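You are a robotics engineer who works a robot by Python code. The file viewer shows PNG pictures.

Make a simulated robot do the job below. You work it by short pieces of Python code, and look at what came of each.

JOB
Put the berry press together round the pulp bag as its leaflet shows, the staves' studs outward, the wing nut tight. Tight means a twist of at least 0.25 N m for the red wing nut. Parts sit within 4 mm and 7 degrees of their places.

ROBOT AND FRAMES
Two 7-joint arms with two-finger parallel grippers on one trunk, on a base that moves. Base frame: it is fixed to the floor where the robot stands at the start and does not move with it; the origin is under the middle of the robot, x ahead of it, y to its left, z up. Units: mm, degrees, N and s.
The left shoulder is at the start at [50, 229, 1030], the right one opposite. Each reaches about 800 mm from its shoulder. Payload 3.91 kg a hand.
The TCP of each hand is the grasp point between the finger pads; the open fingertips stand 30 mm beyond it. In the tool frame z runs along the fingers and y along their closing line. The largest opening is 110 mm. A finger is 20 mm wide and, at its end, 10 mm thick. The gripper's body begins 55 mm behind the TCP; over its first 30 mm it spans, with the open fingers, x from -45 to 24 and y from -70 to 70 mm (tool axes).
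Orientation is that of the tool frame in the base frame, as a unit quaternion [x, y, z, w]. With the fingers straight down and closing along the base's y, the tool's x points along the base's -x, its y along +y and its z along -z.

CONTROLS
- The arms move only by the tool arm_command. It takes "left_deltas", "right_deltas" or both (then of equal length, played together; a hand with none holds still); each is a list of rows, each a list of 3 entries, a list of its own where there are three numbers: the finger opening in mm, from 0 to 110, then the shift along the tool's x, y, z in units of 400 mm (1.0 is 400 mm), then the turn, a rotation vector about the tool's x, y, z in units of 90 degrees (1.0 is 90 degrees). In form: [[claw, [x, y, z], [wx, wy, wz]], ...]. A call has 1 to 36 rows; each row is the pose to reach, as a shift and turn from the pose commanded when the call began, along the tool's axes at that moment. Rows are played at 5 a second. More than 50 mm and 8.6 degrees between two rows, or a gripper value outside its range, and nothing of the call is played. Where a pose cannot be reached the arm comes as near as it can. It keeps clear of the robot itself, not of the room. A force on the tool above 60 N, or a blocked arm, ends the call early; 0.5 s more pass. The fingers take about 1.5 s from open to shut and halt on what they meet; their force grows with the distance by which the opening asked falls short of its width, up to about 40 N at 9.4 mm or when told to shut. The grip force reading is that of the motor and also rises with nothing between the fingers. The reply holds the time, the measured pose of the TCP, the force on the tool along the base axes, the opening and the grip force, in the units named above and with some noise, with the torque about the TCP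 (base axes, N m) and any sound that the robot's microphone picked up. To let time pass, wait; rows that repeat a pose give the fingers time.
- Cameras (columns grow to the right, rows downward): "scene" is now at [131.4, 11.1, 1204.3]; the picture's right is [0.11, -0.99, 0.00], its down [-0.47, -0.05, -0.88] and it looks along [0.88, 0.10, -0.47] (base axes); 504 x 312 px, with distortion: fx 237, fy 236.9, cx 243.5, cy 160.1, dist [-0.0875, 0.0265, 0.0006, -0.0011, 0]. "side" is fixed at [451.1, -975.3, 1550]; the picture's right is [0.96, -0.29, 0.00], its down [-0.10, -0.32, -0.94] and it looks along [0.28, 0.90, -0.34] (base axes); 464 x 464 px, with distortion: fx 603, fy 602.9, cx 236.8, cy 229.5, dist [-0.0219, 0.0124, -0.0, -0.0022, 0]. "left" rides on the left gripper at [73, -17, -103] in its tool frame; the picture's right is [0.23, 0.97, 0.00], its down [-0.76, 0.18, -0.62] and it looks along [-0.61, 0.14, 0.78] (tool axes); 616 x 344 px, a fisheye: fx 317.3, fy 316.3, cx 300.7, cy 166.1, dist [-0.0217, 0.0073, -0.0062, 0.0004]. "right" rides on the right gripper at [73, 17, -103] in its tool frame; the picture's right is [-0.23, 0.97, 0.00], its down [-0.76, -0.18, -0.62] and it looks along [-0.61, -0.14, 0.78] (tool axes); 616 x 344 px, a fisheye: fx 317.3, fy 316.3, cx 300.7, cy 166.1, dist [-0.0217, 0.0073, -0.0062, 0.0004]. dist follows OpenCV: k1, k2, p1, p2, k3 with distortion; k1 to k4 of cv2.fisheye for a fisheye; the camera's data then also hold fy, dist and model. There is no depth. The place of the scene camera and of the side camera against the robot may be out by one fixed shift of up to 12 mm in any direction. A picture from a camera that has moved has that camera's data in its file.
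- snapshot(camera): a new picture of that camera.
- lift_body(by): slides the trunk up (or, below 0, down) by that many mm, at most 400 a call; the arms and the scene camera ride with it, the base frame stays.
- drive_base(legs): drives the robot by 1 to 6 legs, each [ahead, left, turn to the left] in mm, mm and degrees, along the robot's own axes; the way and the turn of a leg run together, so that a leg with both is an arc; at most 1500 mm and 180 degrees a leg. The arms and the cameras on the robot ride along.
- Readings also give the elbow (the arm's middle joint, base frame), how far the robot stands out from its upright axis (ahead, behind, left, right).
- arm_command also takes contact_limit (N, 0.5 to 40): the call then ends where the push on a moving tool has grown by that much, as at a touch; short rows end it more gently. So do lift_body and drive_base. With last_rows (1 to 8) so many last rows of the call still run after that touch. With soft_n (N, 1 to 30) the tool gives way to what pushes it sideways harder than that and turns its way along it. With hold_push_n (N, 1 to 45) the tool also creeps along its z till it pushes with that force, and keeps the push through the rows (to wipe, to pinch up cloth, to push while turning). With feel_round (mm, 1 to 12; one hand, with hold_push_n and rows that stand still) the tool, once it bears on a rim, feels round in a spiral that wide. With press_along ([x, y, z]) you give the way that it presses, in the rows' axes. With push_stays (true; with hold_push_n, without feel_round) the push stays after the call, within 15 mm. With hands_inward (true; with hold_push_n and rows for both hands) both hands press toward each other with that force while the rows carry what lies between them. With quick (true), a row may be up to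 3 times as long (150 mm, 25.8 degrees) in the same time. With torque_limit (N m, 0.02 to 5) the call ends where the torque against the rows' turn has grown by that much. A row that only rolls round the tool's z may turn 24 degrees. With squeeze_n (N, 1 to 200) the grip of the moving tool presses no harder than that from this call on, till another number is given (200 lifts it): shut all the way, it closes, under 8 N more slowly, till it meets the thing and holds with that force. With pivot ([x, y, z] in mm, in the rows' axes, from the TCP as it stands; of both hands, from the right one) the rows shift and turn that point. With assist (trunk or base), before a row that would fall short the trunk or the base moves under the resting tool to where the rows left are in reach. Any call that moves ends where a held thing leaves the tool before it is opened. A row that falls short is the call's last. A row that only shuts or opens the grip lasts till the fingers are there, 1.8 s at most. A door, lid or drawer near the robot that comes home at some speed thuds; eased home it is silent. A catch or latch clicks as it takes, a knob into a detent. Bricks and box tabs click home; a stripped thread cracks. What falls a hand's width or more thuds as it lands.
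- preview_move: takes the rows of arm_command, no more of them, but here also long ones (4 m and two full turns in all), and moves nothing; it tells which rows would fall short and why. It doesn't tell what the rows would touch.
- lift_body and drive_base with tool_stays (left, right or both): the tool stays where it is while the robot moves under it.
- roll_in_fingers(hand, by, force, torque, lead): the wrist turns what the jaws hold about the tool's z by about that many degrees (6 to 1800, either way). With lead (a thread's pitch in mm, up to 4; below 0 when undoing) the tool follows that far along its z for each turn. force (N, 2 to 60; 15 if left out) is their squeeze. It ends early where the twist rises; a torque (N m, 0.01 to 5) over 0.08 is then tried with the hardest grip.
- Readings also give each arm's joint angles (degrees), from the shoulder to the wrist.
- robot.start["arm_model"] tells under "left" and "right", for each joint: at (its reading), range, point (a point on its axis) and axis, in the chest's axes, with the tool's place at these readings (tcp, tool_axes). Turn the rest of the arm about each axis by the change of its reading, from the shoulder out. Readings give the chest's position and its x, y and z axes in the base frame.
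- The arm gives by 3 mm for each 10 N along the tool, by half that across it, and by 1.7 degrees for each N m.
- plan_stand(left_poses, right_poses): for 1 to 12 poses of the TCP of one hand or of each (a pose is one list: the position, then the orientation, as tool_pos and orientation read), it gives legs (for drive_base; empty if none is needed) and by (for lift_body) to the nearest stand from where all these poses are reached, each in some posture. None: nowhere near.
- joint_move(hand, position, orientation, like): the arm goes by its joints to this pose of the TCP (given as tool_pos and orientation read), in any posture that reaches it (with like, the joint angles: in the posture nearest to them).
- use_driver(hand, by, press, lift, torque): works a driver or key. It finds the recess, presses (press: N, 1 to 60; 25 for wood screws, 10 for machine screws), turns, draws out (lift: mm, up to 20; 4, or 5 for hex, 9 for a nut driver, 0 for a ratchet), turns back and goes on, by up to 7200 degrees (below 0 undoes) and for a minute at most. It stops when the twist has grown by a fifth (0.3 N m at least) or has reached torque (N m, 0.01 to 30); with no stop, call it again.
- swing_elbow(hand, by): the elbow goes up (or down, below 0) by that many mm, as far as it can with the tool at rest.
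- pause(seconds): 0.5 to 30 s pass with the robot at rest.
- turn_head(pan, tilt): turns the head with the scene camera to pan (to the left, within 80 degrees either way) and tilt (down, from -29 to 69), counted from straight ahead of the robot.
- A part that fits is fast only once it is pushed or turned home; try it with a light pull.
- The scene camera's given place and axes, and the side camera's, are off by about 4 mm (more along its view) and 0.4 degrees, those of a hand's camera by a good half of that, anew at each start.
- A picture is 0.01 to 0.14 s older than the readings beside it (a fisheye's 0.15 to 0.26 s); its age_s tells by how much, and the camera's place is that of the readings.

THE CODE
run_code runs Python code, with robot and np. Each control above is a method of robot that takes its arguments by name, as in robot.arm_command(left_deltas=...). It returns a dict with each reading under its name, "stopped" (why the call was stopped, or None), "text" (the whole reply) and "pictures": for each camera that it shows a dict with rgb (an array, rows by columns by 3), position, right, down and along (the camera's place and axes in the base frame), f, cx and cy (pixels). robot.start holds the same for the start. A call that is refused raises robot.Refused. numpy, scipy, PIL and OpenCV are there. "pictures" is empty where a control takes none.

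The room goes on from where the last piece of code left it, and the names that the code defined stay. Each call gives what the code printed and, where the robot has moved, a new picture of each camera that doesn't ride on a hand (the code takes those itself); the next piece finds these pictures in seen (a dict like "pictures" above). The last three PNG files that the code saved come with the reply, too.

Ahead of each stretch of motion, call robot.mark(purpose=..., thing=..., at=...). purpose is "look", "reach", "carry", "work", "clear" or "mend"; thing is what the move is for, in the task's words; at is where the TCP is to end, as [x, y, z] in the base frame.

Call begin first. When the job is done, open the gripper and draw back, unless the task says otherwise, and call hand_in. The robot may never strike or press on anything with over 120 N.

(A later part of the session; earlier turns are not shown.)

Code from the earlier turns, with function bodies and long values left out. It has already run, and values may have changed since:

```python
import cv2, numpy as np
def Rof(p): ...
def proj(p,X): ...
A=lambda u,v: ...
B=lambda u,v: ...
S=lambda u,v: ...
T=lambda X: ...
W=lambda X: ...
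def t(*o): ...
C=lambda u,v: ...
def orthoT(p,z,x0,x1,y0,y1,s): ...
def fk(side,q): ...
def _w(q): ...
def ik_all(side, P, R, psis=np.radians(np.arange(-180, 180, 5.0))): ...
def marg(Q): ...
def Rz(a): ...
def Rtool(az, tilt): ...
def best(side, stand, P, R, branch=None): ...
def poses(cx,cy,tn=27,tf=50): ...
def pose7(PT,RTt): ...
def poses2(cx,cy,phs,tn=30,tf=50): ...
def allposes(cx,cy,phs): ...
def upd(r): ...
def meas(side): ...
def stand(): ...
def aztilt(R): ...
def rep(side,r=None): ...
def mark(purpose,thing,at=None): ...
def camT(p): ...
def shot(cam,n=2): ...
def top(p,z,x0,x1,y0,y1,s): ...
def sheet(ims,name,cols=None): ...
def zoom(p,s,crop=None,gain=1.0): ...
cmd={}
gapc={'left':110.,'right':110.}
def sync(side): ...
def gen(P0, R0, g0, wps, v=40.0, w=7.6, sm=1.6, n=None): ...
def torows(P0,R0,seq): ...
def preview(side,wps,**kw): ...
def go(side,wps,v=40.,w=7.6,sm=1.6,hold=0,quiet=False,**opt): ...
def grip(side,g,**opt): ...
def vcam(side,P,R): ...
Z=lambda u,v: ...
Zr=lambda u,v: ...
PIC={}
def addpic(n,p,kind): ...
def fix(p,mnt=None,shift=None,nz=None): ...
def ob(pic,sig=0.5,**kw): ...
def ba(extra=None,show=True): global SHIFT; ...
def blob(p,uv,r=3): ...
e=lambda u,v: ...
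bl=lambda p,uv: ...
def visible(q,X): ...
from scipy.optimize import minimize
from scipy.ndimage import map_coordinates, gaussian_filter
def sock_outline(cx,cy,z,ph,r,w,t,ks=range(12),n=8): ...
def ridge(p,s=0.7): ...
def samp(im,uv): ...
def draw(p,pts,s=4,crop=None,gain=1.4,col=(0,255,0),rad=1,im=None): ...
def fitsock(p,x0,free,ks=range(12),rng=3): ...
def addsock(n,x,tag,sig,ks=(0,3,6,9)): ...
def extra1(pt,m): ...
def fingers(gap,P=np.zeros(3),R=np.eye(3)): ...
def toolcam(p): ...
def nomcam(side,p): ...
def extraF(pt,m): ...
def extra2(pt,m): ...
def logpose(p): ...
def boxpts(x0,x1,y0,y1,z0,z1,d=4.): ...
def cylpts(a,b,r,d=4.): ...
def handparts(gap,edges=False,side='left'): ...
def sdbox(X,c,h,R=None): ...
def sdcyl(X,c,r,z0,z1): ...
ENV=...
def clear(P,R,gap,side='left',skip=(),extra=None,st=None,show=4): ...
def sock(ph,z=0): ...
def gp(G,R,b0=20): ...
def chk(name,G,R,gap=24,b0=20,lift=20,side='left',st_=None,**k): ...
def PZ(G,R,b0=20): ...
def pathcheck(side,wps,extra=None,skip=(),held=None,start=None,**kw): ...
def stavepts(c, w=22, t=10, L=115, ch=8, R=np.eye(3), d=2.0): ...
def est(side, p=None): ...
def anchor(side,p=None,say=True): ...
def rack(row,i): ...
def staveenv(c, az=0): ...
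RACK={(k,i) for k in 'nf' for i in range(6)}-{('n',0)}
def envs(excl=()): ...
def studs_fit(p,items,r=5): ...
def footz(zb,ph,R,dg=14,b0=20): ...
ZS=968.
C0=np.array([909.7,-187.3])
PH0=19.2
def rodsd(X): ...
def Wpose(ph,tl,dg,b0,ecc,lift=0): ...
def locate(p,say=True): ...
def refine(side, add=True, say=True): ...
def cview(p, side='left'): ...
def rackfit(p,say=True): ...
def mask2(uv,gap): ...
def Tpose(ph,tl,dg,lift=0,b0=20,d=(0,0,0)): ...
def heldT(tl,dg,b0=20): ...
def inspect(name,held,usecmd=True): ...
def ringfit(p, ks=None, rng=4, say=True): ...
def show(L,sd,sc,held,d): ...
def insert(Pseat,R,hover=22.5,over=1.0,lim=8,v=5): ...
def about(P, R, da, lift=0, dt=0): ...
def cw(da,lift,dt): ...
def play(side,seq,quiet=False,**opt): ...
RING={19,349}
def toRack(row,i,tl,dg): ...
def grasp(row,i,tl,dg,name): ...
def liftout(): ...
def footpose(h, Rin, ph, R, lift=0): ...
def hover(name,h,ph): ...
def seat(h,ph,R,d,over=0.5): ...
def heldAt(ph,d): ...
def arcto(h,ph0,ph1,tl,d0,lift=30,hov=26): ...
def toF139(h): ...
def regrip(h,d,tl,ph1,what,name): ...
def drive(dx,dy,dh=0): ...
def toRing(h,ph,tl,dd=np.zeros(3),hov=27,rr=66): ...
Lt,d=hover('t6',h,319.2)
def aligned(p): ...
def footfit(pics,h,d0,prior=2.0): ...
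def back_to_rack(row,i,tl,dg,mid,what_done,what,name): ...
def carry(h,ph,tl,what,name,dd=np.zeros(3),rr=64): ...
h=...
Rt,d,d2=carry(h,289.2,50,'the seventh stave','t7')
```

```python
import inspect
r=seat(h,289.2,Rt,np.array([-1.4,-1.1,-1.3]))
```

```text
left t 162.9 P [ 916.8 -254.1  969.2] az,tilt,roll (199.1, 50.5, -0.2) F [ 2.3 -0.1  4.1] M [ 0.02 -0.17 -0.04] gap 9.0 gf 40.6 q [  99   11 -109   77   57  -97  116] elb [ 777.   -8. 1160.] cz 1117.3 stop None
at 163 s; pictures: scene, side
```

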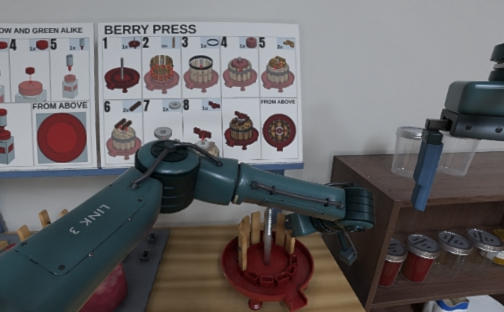

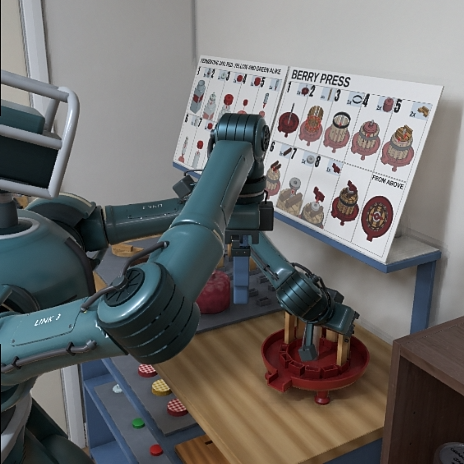

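```python
P,R=cmd['left']; X=h@R.T+P; print(X[:,2].min(),X[:,2].max())
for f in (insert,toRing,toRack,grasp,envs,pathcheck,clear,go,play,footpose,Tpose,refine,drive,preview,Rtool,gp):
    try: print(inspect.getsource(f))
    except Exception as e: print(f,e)
print(RING,RACK)
```

```text
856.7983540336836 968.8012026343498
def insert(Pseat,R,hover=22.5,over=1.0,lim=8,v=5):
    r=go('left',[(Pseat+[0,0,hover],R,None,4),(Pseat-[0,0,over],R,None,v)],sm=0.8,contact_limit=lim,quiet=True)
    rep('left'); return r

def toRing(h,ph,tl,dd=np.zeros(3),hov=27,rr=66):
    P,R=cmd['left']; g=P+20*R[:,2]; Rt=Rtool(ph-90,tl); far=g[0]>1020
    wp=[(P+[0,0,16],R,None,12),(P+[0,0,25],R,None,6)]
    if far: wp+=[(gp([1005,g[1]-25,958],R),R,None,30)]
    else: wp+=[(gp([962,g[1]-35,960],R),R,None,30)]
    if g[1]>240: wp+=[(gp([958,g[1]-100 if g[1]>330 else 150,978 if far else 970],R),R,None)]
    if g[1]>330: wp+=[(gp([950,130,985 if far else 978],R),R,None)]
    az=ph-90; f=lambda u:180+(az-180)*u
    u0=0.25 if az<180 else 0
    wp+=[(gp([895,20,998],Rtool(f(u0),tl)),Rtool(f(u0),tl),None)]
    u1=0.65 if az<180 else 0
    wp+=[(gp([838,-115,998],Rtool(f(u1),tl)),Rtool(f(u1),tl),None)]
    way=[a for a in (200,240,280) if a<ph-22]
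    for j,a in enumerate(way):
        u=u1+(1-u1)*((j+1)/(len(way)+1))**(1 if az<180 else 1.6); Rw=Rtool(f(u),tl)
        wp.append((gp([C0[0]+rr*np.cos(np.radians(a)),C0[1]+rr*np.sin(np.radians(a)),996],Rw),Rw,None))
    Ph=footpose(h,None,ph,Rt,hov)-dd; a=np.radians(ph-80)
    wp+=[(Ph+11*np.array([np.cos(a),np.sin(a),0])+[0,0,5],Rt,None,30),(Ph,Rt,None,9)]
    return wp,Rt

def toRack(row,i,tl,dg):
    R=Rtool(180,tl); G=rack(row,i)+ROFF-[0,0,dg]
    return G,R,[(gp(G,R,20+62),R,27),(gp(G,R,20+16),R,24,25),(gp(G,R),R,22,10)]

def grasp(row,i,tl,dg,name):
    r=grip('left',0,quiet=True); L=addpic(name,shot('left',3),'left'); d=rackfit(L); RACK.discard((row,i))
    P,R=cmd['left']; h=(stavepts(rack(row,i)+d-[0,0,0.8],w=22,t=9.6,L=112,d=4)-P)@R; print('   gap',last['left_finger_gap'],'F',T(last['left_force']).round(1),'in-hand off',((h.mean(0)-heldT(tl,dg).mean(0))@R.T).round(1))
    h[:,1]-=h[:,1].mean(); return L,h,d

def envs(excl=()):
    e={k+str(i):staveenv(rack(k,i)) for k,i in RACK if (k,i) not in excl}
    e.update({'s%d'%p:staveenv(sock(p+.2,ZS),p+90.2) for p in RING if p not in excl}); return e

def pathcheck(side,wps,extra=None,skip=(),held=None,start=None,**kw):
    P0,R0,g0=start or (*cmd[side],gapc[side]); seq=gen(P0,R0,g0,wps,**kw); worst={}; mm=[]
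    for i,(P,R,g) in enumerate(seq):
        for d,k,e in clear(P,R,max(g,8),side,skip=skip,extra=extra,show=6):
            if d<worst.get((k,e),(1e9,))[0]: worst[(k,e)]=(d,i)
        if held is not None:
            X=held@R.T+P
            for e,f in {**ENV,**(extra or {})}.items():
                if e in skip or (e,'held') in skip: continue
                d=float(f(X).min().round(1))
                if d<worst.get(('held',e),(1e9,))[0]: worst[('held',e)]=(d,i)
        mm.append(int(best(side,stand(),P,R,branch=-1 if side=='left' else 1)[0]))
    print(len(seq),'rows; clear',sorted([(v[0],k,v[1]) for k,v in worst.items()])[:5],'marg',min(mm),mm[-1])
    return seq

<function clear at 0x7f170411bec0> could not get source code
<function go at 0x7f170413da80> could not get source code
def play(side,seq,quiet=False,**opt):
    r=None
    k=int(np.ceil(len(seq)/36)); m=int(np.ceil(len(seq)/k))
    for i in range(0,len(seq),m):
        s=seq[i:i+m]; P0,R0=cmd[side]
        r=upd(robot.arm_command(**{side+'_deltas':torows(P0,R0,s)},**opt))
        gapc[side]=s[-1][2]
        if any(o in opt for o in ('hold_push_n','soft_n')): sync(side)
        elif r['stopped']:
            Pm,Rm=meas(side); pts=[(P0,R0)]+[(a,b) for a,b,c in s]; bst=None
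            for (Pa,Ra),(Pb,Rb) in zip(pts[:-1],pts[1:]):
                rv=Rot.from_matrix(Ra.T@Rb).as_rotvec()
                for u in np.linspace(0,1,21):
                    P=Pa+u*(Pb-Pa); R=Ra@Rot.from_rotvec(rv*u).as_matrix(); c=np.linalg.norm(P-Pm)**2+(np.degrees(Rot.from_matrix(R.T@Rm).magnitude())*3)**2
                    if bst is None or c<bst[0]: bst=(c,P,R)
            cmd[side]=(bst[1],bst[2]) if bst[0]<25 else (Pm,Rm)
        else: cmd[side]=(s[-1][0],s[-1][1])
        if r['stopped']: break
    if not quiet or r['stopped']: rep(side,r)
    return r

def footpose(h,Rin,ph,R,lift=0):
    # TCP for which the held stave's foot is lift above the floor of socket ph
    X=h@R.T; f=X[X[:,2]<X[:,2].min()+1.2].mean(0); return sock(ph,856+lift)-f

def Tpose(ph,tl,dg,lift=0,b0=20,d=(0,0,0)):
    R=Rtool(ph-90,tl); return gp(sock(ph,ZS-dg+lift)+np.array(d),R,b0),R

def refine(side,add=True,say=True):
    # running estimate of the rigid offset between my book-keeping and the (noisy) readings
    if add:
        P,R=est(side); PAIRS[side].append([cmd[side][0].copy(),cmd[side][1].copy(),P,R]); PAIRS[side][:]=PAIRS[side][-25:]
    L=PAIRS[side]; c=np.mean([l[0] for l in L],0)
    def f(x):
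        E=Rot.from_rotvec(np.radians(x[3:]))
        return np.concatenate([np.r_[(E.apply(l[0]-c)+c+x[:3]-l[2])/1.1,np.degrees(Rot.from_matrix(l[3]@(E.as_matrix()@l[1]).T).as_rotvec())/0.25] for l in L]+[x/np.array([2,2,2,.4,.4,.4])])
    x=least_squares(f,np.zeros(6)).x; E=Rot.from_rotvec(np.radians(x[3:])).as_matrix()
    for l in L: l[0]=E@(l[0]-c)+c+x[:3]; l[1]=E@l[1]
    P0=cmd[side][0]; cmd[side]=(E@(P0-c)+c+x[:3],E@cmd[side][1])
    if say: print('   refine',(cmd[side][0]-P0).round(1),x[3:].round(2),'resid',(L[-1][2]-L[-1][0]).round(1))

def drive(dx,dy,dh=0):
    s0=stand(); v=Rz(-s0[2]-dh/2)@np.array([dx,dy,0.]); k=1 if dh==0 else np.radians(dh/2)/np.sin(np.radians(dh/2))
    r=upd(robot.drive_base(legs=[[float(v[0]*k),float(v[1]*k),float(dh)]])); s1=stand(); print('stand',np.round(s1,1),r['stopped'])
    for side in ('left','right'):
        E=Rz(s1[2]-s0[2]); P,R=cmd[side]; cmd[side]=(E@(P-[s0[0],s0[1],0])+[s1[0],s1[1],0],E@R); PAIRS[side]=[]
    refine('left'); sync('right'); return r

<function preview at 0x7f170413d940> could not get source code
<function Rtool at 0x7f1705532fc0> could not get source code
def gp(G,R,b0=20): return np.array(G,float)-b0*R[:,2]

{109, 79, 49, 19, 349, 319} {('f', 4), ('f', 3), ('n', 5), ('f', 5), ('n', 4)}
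at 163 s; pictures: none, as the robot has not moved
```

```python
RING.add(289)
mid=[([868,-222,1048],Rtool(192,48),26),([895,-60,1052],Rtool(184,46),27),([948,130,1010],Rtool(180,48),27),([975,265,1000],Rtool(180,50),27)]
G,Rr,w2=toRack('f',3,50,15); print(G,[w[0].round() for w in w2])
P,R=cmd['left']
for m in (mid,mid[:3]):
    wp=[(P-38*R[:,2],R,22,18)]+m+w2
    g0=gapc['left']; gapc['left']=20
    seq=pathcheck('left',wp,extra=envs(),w=8.3); pv=preview('left',wp,w=8.3); gapc['left']=g0
```

```text
[1061.9  311.2  924.3] [array([999., 311., 977.]), array([1034.,  311.,  947.]), array([1047.,  311.,  937.])]
23 rows; clear [(4.6, ('fing', 's289'), 0), (5.0, ('fing', 'f3'), 22), (10.1, ('fing', 'rod'), 5), (10.3, ('fing', 's319'), 0), (15.6, ('body', 'n4'), 22)] marg 16 53
23 rows: every row is in reach
23 rows; clear [(4.6, ('fing', 's289'), 0), (5.0, ('fing', 'f3'), 22), (10.3, ('fing', 'rod'), 5), (10.3, ('fing', 's319'), 0), (15.6, ('body', 'n4'), 22)] marg 16 53
23 rows: every row is in reach
at 163 s; pictures: scene, side
```

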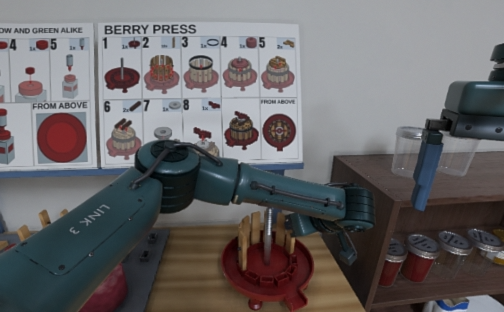

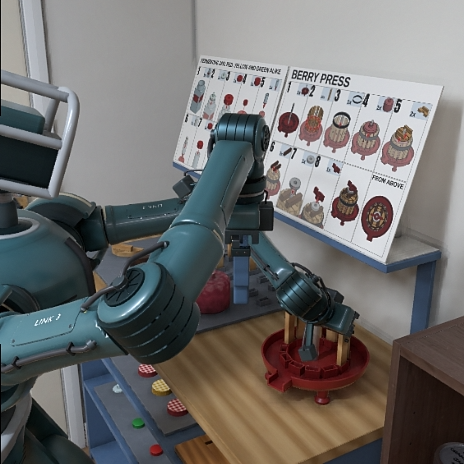

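```python
L,h,d=back_to_rack('f',3,50,15,mid[:3],'seventh stave','eighth stave','Lg8')
```

```text
23 rows; clear [(4.6, ('fing', 's289'), 0), (5.0, ('fing', 'f3'), 22), (10.3, ('fing', 'rod'), 5), (10.3, ('fing', 's319'), 0), (15.6, ('body', 'n4'), 22)] marg 16 53
23 rows: every row is in reach
left t 169.2 P [1046.8  310.9  936.3] az,tilt,roll (180.1, 50.2, 0.1) F [-0.2  0.4  0.4] M [0.   0.05 0.  ] gap 23.0 gf 0.0 q [ 110  101 -117   90   60  -38   34] elb [ 614.  389. 1095.] cz 1117.4 stop None
    ["left joints allow a turn about the tool's z of: [210.0, -160.0]"]
    err [ 0.3 -0.3 -0.9] [ 0.13 -0.15  0.09] rows 24
   refine [-0.1 -0.1  0. ] [ 0.01 -0.02  0.01] resid [-0.2 -0.5 -0.1]
   rack offset [-0.8 -0.8  1.9] {'f4': 0.5, 'f3': 0.4, 'n5': 4.4, 'f5': 3.5, 'n4': 2.6}
   gap 9.1 F [ 0.3 -0.6 -0.3] in-hand off [-1.3  0.2  0.3]
at 170 s; pictures: scene, side
```

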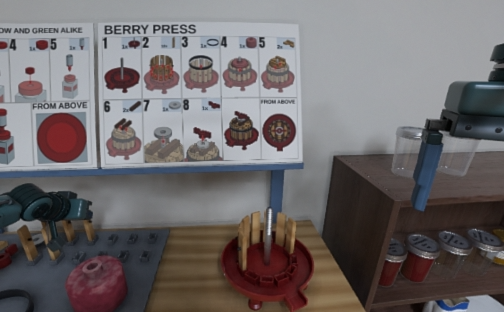

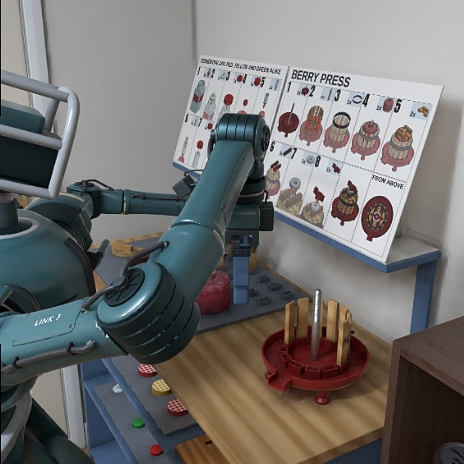

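```python
Rt,d,d2=carry(h,259.2,50,'eighth stave','h8')
print(d,d2)
```

```text
24 rows; clear [(9.8, ('held', 's289'), 23), (12.3, ('fing', 's289'), 23), (13.2, ('box', 'shelf'), 3), (19.4, ('body', 'n4'), 0), (19.4, ('flange', 'shelf'), 2)] marg 10 33
24 rows: every row is in reach
left t 175.4 P [ 884.2 -246.9  993.7] az,tilt,roll (169.2, 50.2, -0.1) F [-1.1  0.8 -0.3] M [-0.   -0.02  0.02] gap 9.1 gf 39.9 q [ 104   26 -108  103   50  -84  102] elb [ 793.   69. 1183.] cz 1117.6 stop None
    ["left joints allow a turn about the tool's z of: [290.0, -150.0]"]
    err [0.4 1.6 1.1] [-0.13 -0.14  0.  ] rows 25
   refine [0.2 0.2 0.3] [-0.03 -0.01  0.01] resid [0.8 1.4 1. ]
   ringfit true-cmd [-0.7  1.3 -2. ] score 0.023 n 125 reading-cmd [0.8 1.4 1. ]
   foot radial -1.3 tang -0.7 z 881.3
   ring shift px [-0.04  0.08]   ring shift px [0.56 0.26]  footfit [1.1 1.4 1.2] 19.9
[-0.65  1.26 -2.04] [1.1  1.45 1.22]
at 175 s; pictures: scene, side, a.png
```

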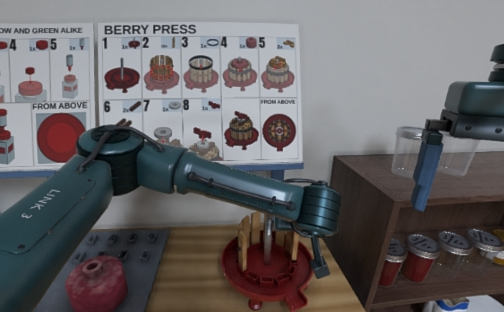

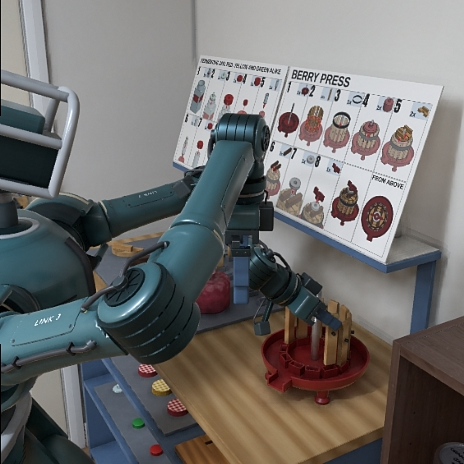

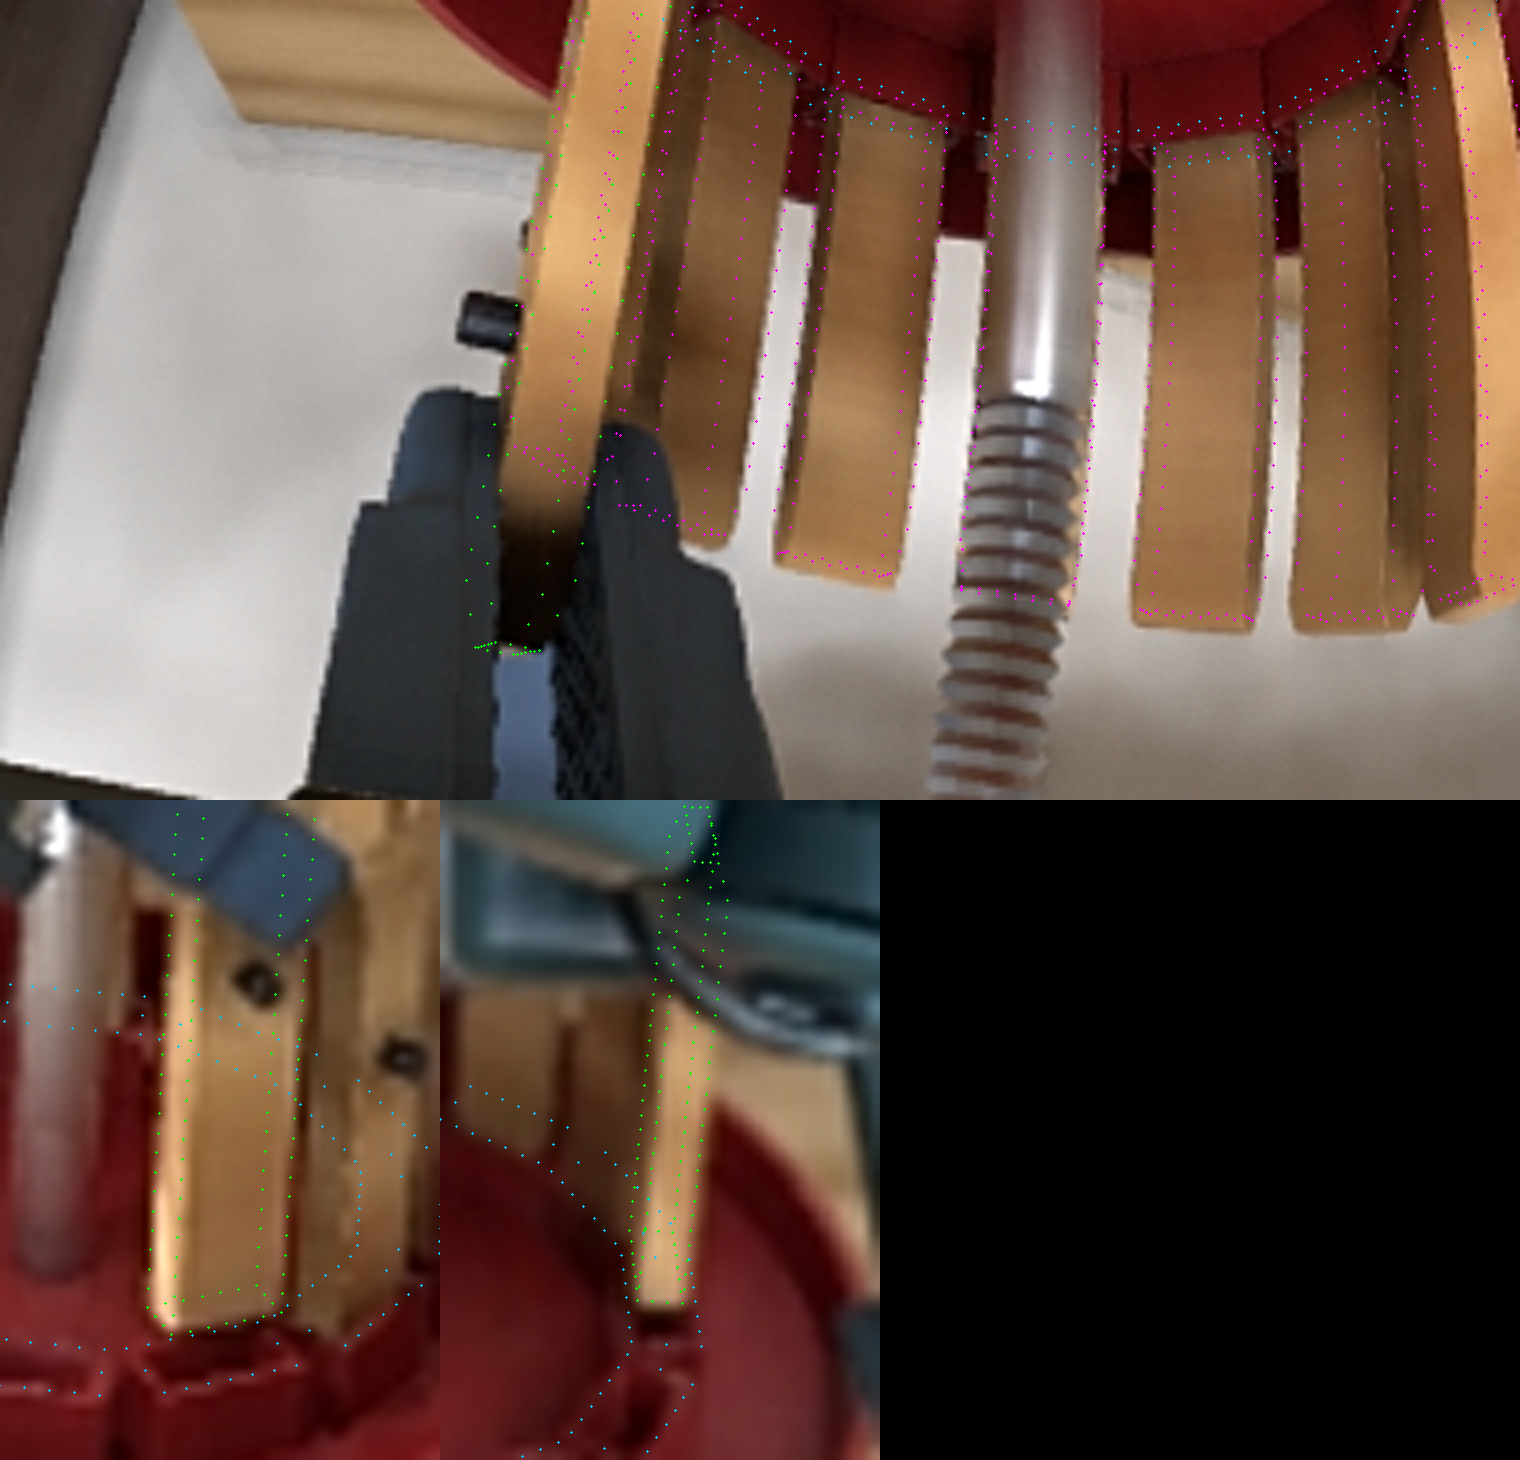

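```python
r=seat(h,259.2,Rt,np.array([0.3,1.3,-0.6]))
P,R=cmd['left']; X=h@R.T+P; print(X[:,2].min(),X[:,2].max())
```

```text
left t 177.1 P [ 884.5 -248.1  965.8] az,tilt,roll (169.1, 50.3, 0.2) F [0.1 0.8 1.6] M [ 0.13 -0.05  0.02] gap 9.1 gf 39.9 q [ 102   24 -110  102   47  -82  105] elb [ 797.   58. 1167.] cz 1118.7 stop None
856.0947507036118 968.1044214444931
at 177 s; pictures: scene, side
```

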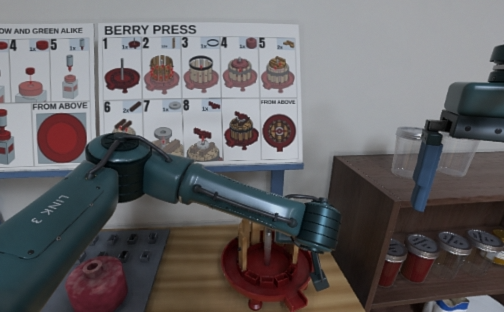

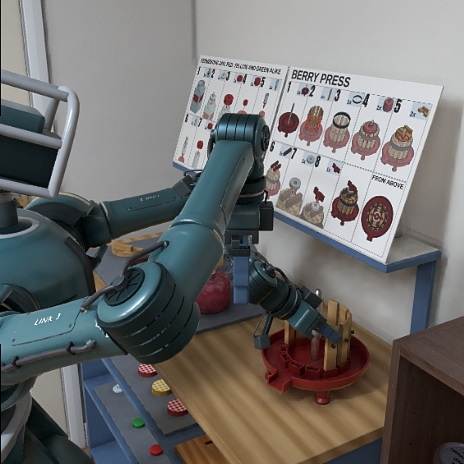

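```python
RING.add(259)
def test(ph,tl,dg,ring):
    P,R=Tpose(ph,tl,dg); e={'s%d'%p:staveenv(sock(p+.2,ZS),p+90.2) for p in ring}
    print(ph,tl,clear(P,R,20,extra=e,show=3),int(best('left',stand(),P,R,branch=-1)[0]))
test(229.2,50,15,RING); test(199.2,25,13,RING|{229}); test(169.2,50,15,RING|{229,199}); test(139.2,25,13,RING|{229,199,169})
test(199.2,50,15,RING|{229,139}); test(169.2,25,13,RING|{229,199,139})
mid=[([850,-195,1030],Rtool(172,48),26),([880,-50,1045],Rtool(178,48),27),([945,130,1015],Rtool(180,48),27),([975,300,1005],Rtool(180,50),27)]
G,Rr,w2=toRack('f',4,50,15); print(G,[w[0].round() for w in w2])
P,R=cmd['left']
for m in (mid,mid[:3]):
    wp=[(P-38*R[:,2],R,22,18)]+m+w2
    g0=gapc['left']; gapc['left']=20
    seq=pathcheck('left',wp,extra=envs(),w=8.3); gapc['left']=g0
```

```text
229.2 50 [(6.8, 'fing', 's259'), (31.2, 'fing', 'rod'), (32.8, 'fing', 's289')] 26
199.2 25 [(7.6, 'fing', 's229'), (18.0, 'body', 'rod'), (31.0, 'fing', 'rod')] 39
169.2 50 [(6.8, 'fing', 's199'), (7.4, 'fing', 's109'), (15.1, 'body', 's79')] 39
139.2 25 [(3.4, 'fing', 's109'), (7.6, 'fing', 's169'), (18.0, 'body', 'rod')] 40
199.2 50 [(6.8, 'fing', 's229'), (7.4, 'fing', 's139'), (15.1, 'body', 's109')] 25
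169.2 25 [(3.4, 'fing', 's139'), (7.6, 'fing', 's199'), (18.0, 'body', 'rod')] 43
[1061.9  371.3  924.3] [array([999., 371., 977.]), array([1034.,  371.,  947.]), array([1047.,  371.,  937.])]
24 rows; clear [(3.8, ('fing', 's259'), 0), (5.0, ('fing', 'f4'), 23), (9.6, ('fing', 's289'), 0), (15.6, ('body', 'n4'), 23), (15.6, ('body', 'n5'), 23)] marg 12 54
24 rows; clear [(3.8, ('fing', 's259'), 0), (5.0, ('fing', 'f4'), 23), (9.6, ('fing', 's289'), 0), (15.6, ('body', 'n4'), 23), (15.6, ('body', 'n5'), 23)] marg 12 54
at 177 s; pictures: none, as the robot has not moved
```

```python
L,h,d=back_to_rack('f',4,50,15,mid[:3],'eighth stave','ninth stave','Lg9')
```

```text
24 rows; clear [(3.8, ('fing', 's259'), 0), (5.0, ('fing', 'f4'), 23), (9.6, ('fing', 's289'), 0), (15.6, ('body', 'n4'), 23), (15.6, ('body', 'n5'), 23)] marg 12 54
24 rows: every row is in reach
left t 182.7 P [1045.3  370.6  936.1] az,tilt,roll (179.9, 49.9, 0.0) F [-0.   0.3  0.2] M [-0.02  0.01  0.  ] gap 23.2 gf 0.1 q [ 115  104 -118   81   74  -36   14] elb [ 601.  396. 1084.] cz 1114.8 stop None
    ["left joints allow a turn about the tool's z of: [190.0, -160.0]"]
    err [-1.3 -0.7 -1.1] [ 0.    0.12 -0.11] rows 25
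   refine [-0.   0.  -0.2] [-0.01  0.02 -0.  ] resid [-0.2  0.4 -0.7]
   rack offset [-1.7 -1.1  3. ] {'f4': 0.6, 'n5': 1.0, 'f5': 0.8}
   gap 9.3 F [ 0.   0.1 -0.4] in-hand off [-2.2 -0.1  1.6]
at 184 s; pictures: scene, side
```

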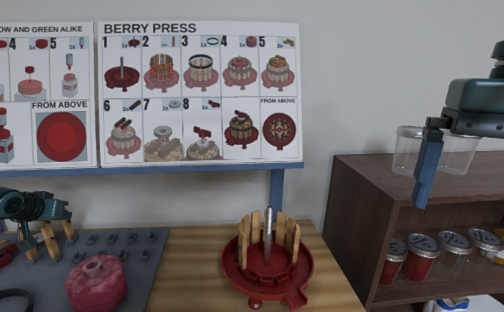

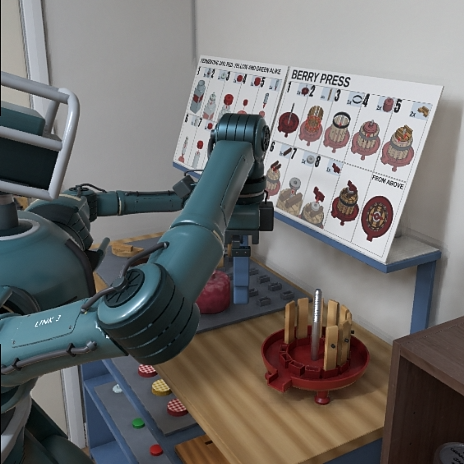

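```python
Rt,d,d2=carry(h,229.2,50,'ninth stave','h9')
print(d,d2)
from PIL import Image
Image.fromarray(PIC['Lg9']['rgb']).resize((1232,688),Image.LANCZOS).save('b.png')
```

```text
24 rows; clear [(9.9, ('held', 's259'), 23), (10.8, ('fing', 's259'), 23), (13.3, ('box', 'shelf'), 3), (17.7, ('held', 'n4'), 4), (18.3, ('fing', 'n4'), 5)] marg 5 26
24 rows: every row is in reach
left t 188.6 P [ 856.8 -227.2  989.8] az,tilt,roll (138.9, 49.9, -0.2) F [-0.1 -0.7 -0.5] M [-0.01  0.03  0.02] gap 9.3 gf 40.5 q [ 108   42 -112  117   46  -59   83] elb [ 792.  155. 1183.] cz 1115.8 stop None
    ["left joints allow a turn about the tool's z of: [280.0, -180.0]"]
    err [-0.5  0.7 -1.5] [-0.07  0.19 -0.25] rows 25
   refine [-0.1  0.1 -0.1] [ 0.01  0.01 -0.02] resid [-0.1  0.2 -0.8]
   ringfit true-cmd [ 0.6 -3.1 -4.7] score 0.011 n 124 reading-cmd [-0.1  0.2 -0.8]
   foot radial 1.9 tang 2.3 z 878.2
   ring shift px [-0.03  0.1 ]   ring shift px [1.42 0.02]  footfit [ 2.7  1.4 -1.8] 20.2
[ 0.62 -3.07 -4.72] [ 2.73  1.39 -1.83]
at 189 s; pictures: scene, side, a.png, b.png
```

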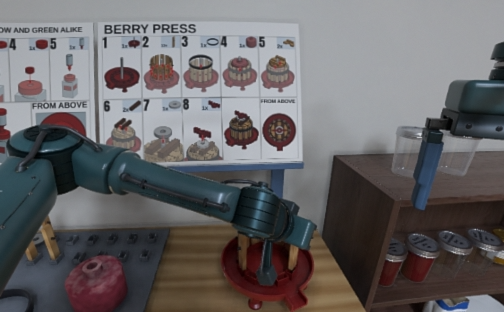

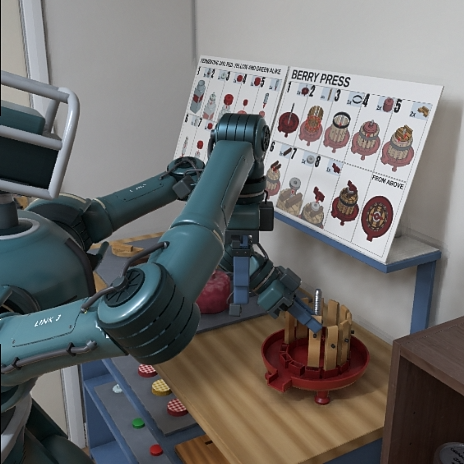

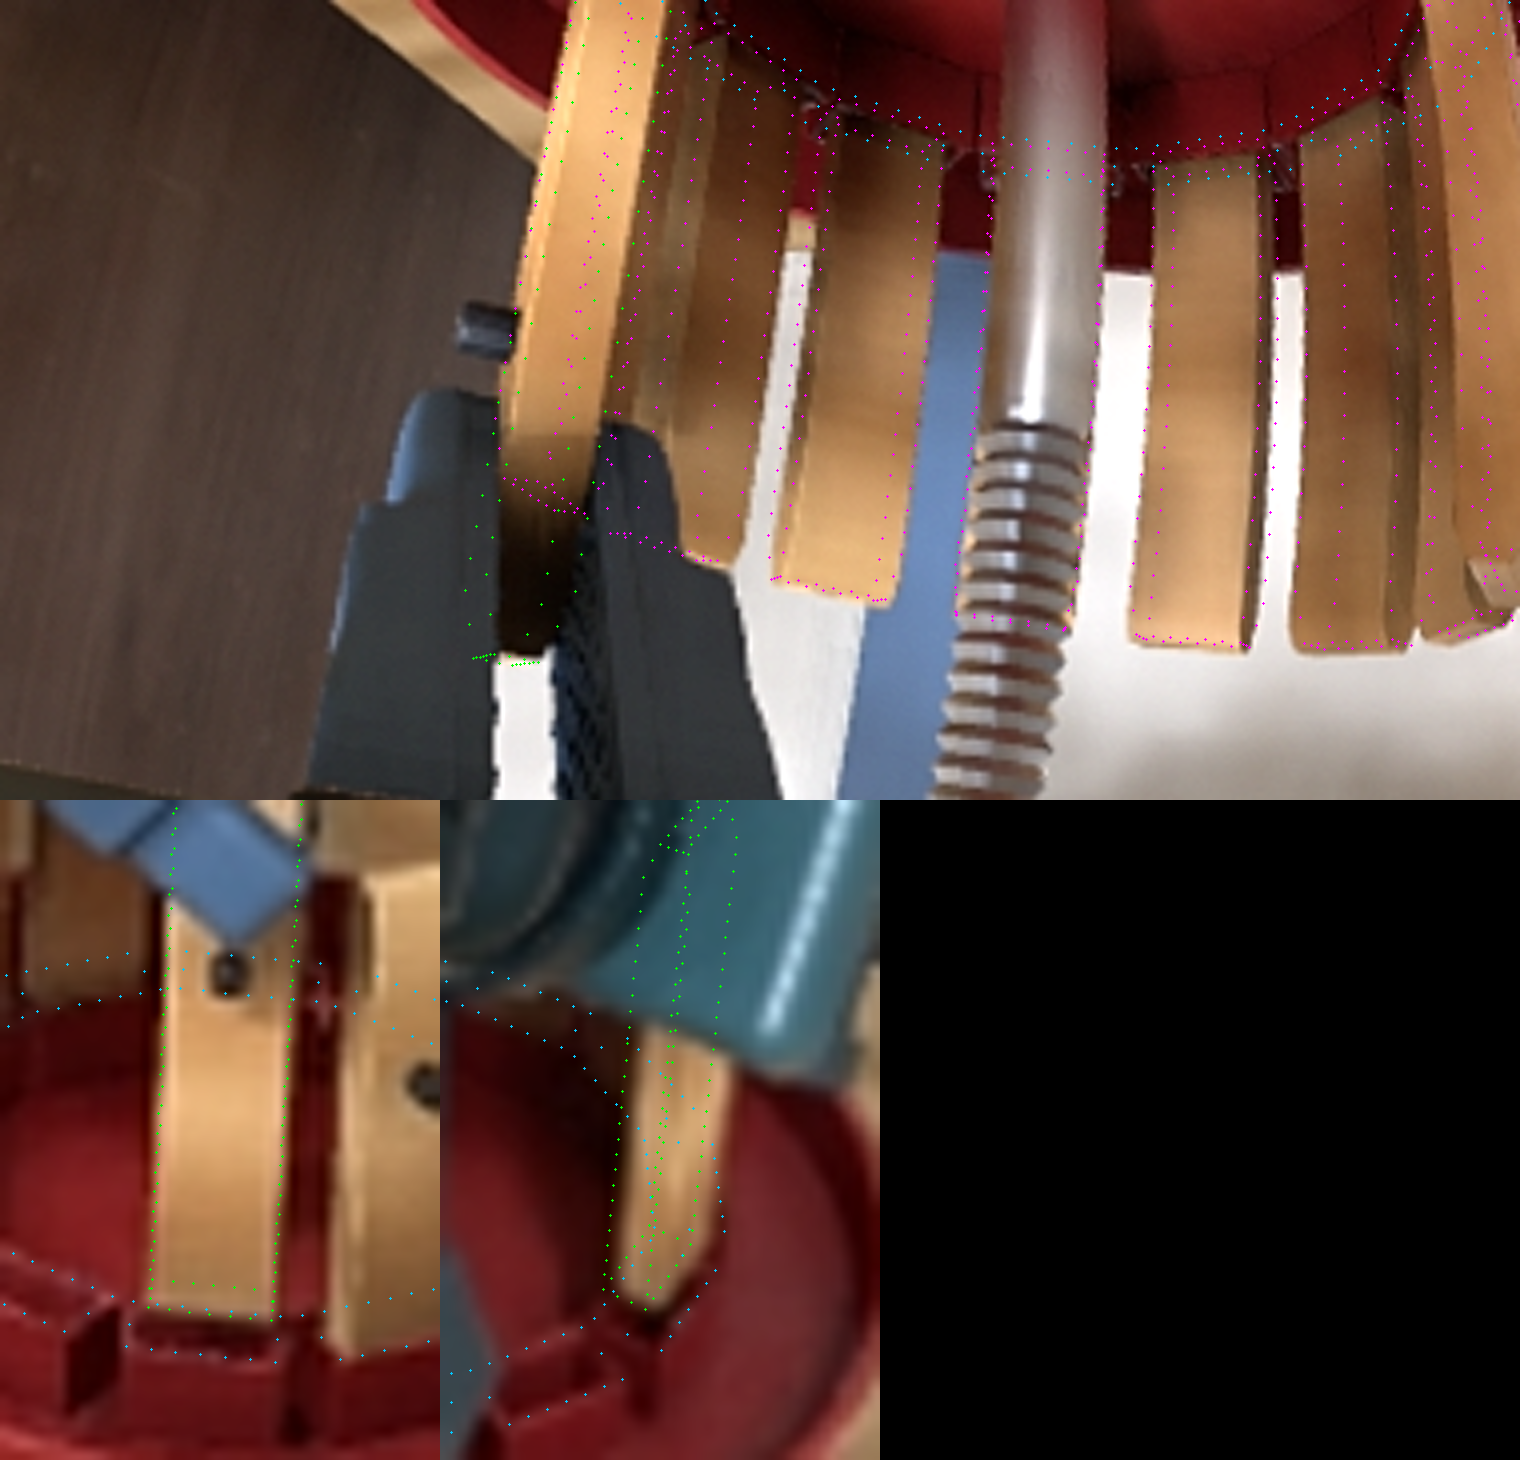

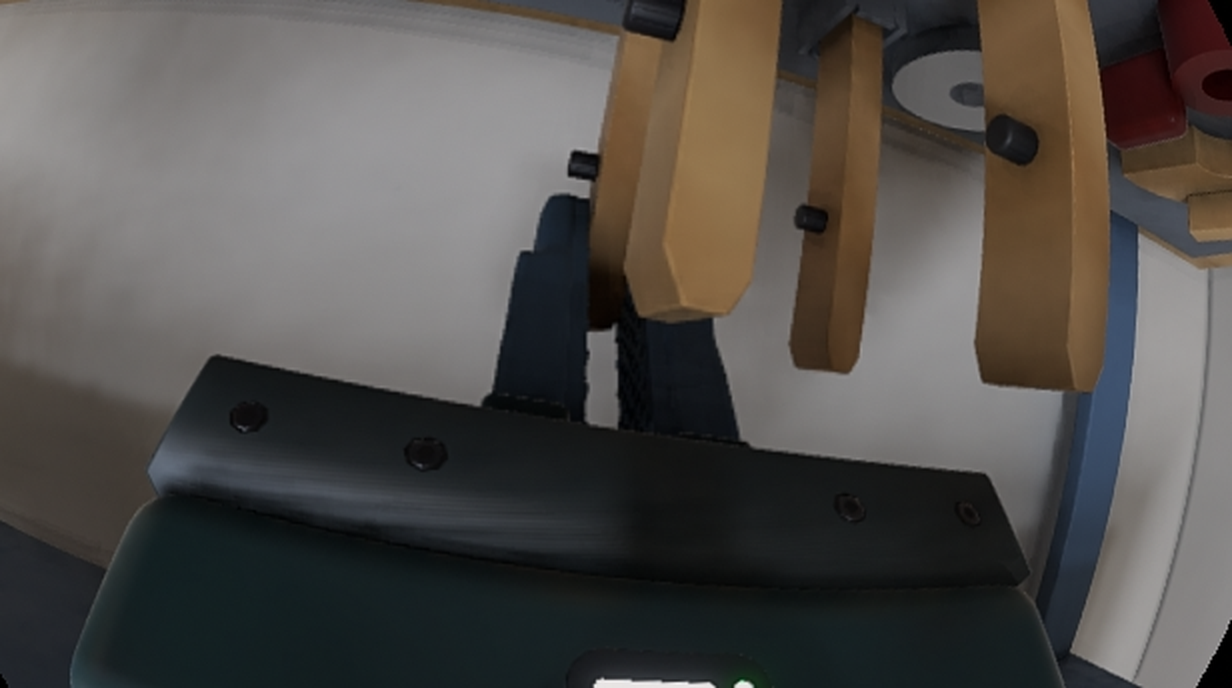

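```python
import cv2
a=shot('scene',8); s=shot('side',8)
im=np.clip(a['rgb'][250:312,245:320].astype(float)*1.5,0,255).astype(np.uint8)
A=cv2.resize(im,None,fx=12,fy=12,interpolation=cv2.INTER_CUBIC)
im=np.clip(s['rgb'][330:392,290:350].astype(float)*1.4,0,255).astype(np.uint8)
B=cv2.resize(im,None,fx=12,fy=12,interpolation=cv2.INTER_CUBIC)
Image.fromarray(np.hstack([A,B])).save('a.png')
```

```text
at 189 s; pictures: a.png
```

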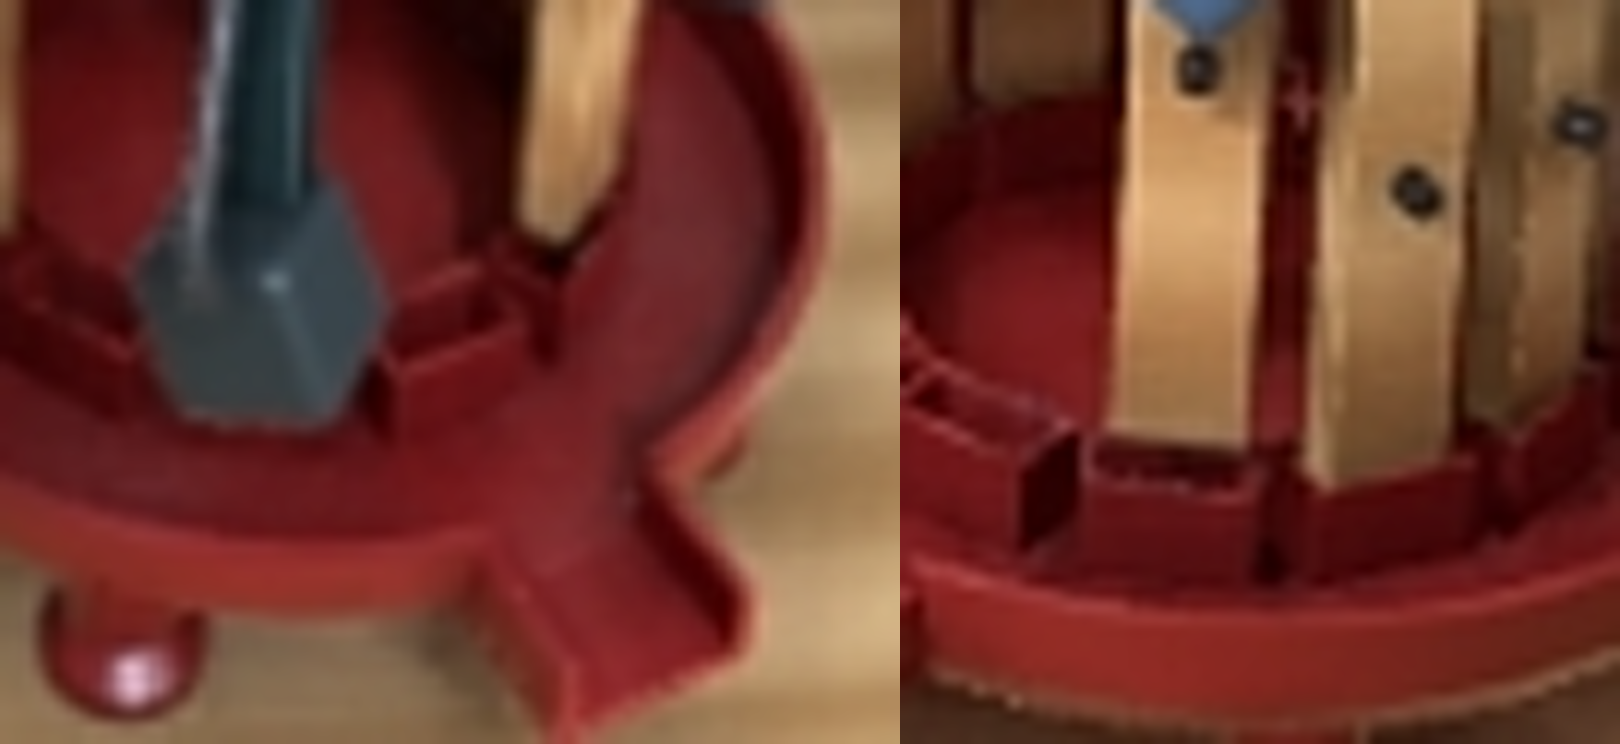

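```python
def reg(p,ref,box):
    # pixel shift of p against ref inside box, minus that predicted by the camera data
    x0,y0,x1,y1=box; A=gaussian_filter(ref['rgb'].astype(float),(0.6,0.6,0)); B=gaussian_filter(p['rgb'].astype(float),(0.6,0.6,0))
    yy,xx=np.mgrid[y0:y1,x0:x1]; uv=np.c_[xx.ravel(),yy.ravel()].astype(float)
    def c(s):
        t=0
        for k in range(3):
            a=samp(A[...,k],uv); b=samp(B[...,k],uv+s); t+=1-np.corrcoef(a,b)[0,1]
        return t
    o=minimize(c,np.zeros(2),method='Nelder-Mead',options=dict(initial_simplex=np.array([[0,0],[1,0],[0,1.]]),xatol=.01)); return o.x,o.fun
X0=np.array([[C0[0]+113*np.cos(np.radians(199)),C0[1]+113*np.sin(np.radians(199)),876]])
for nm in [k for k in PIC if k.startswith('sch')]:
    s_,f_=reg(PIC['sch9'],PIC[nm],(280,280,318,311)); pred=proj(fix(PIC['sch9']),X0)[0]-proj(fix(PIC[nm]),X0)[0]
    print(nm,s_.round(2),round(f_,3),pred.round(2),'their shift',aligned(PIC[nm])[1].round(2),'=> mine',(aligned(PIC[nm])[1]+s_-pred).round(2))
```

```text
sch8 [ 0.05 -0.43] 0.008 [ 0.07 -0.45] their shift [0.56 0.26] => mine [0.53 0.28]
sch9 [0. 0.] 0.0 [0. 0.] their shift [1.42 0.02] => mine [1.42 0.02]
at 189 s; pictures: none, as the robot has not moved
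```

```python
_aligned=aligned
def aligned(p):
    if 'shift' in p:
        q=fix(p); s=np.array(p['shift']); q['cx']+=s[0]; q['cy']+=s[1]; return q,s
    return _aligned(p)
PIC['sch9']['shift']=(0.45,0.28)
d2=footfit([PIC['sdh9'],PIC['sch9']],h,np.array([1.,-1,-2]))
a_=np.radians(229.2); print(d2@[np.cos(a_),np.sin(a_),0],d2@[-np.sin(a_),np.cos(a_),0])
```

```text
ring shift px [-0.03  0.1 ]   ring shift px [0.45 0.28]  footfit [ 1.6 -0.2 -0.7] 20.9
-0.9200613031440705 1.3105836593388847
at 189 s; pictures: none, as the robot has not moved
```

```python
er=np.array([np.cos(a_),np.sin(a_),0]); et=np.array([-np.sin(a_),np.cos(a_),0])
r=seat(h,229.2,Rt,-0.1*er+1.5*et+[0,0,-1.8])
P,R=cmd['left']; X=h@R.T+P; print(X[:,2].min(),X[:,2].max())
```

```text
left t 190.3 P [ 856.8 -226.2  966. ] az,tilt,roll (139.1, 49.9, -0.1) F [-0.1  0.6  1.7] M [ 0.03 -0.03  0.01] gap 9.3 gf 40.4 q [ 104   41 -112  117   41  -59   85] elb [ 794.  152. 1170.] cz 1115.8 stop None
857.2956175177759 969.3035120266871
at 190 s; pictures: scene, side
```

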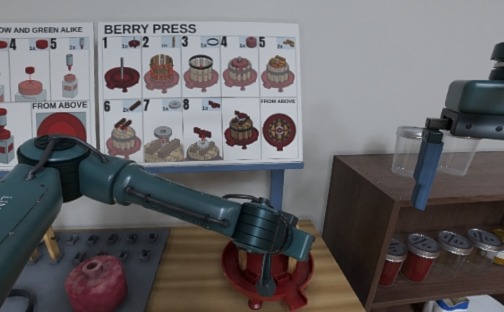

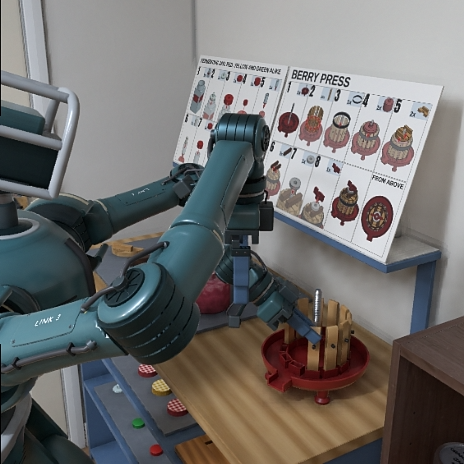

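```python
RING.add(229)
mid=[([835,-150,1015],Rtool(148,46),26),([865,-10,1025],Rtool(163,38),27),([915,160,1020],Rtool(178,30),27)]
L,h,d=back_to_rack('n',4,25,13,mid,'ninth stave','tenth stave','Lg10')
Image.fromarray(PIC['Lg10']['rgb']).resize((1232,688),Image.LANCZOS).save('b.png')
```

```text
23 rows; clear [(5.0, ('fing', 'n4'), 22), (5.0, ('fing', 's229'), 0), (10.2, ('fing', 's259'), 0), (22.8, ('box', 'shelf'), 19), (23.2, ('fing', 's109'), 4)] marg 11 44
23 rows: every row is in reach
left t 195.8 P [979.1 371.7 943.5] az,tilt,roll (179.9, 24.9, -0.1) F [-0.7  0.7  0.2] M [0.02 0.02 0.  ] gap 22.6 gf 0.1 q [ 124  105 -113   82   77  -74    9] elb [ 603.  392. 1076.] cz 1117.7 stop None
    ["left joints allow a turn about the tool's z of: [180.0, -160.0]"]
    err [ 0.6  0.4 -0.9] [-0.12  0.13 -0.1 ] rows 24
   refine [ 0.1  0.  -0. ] [-0.    0.01 -0.01] resid [0.2 0.3 0. ]
   rack offset [ 1.9 -1.2  0.3] {'n5': 1.2, 'n4': 1.4}
   gap 8.7 F [0.4 0.7 0.8] in-hand off [ 1.4 -0.3 -1.3]
at 197 s; pictures: scene, side, b.png
```

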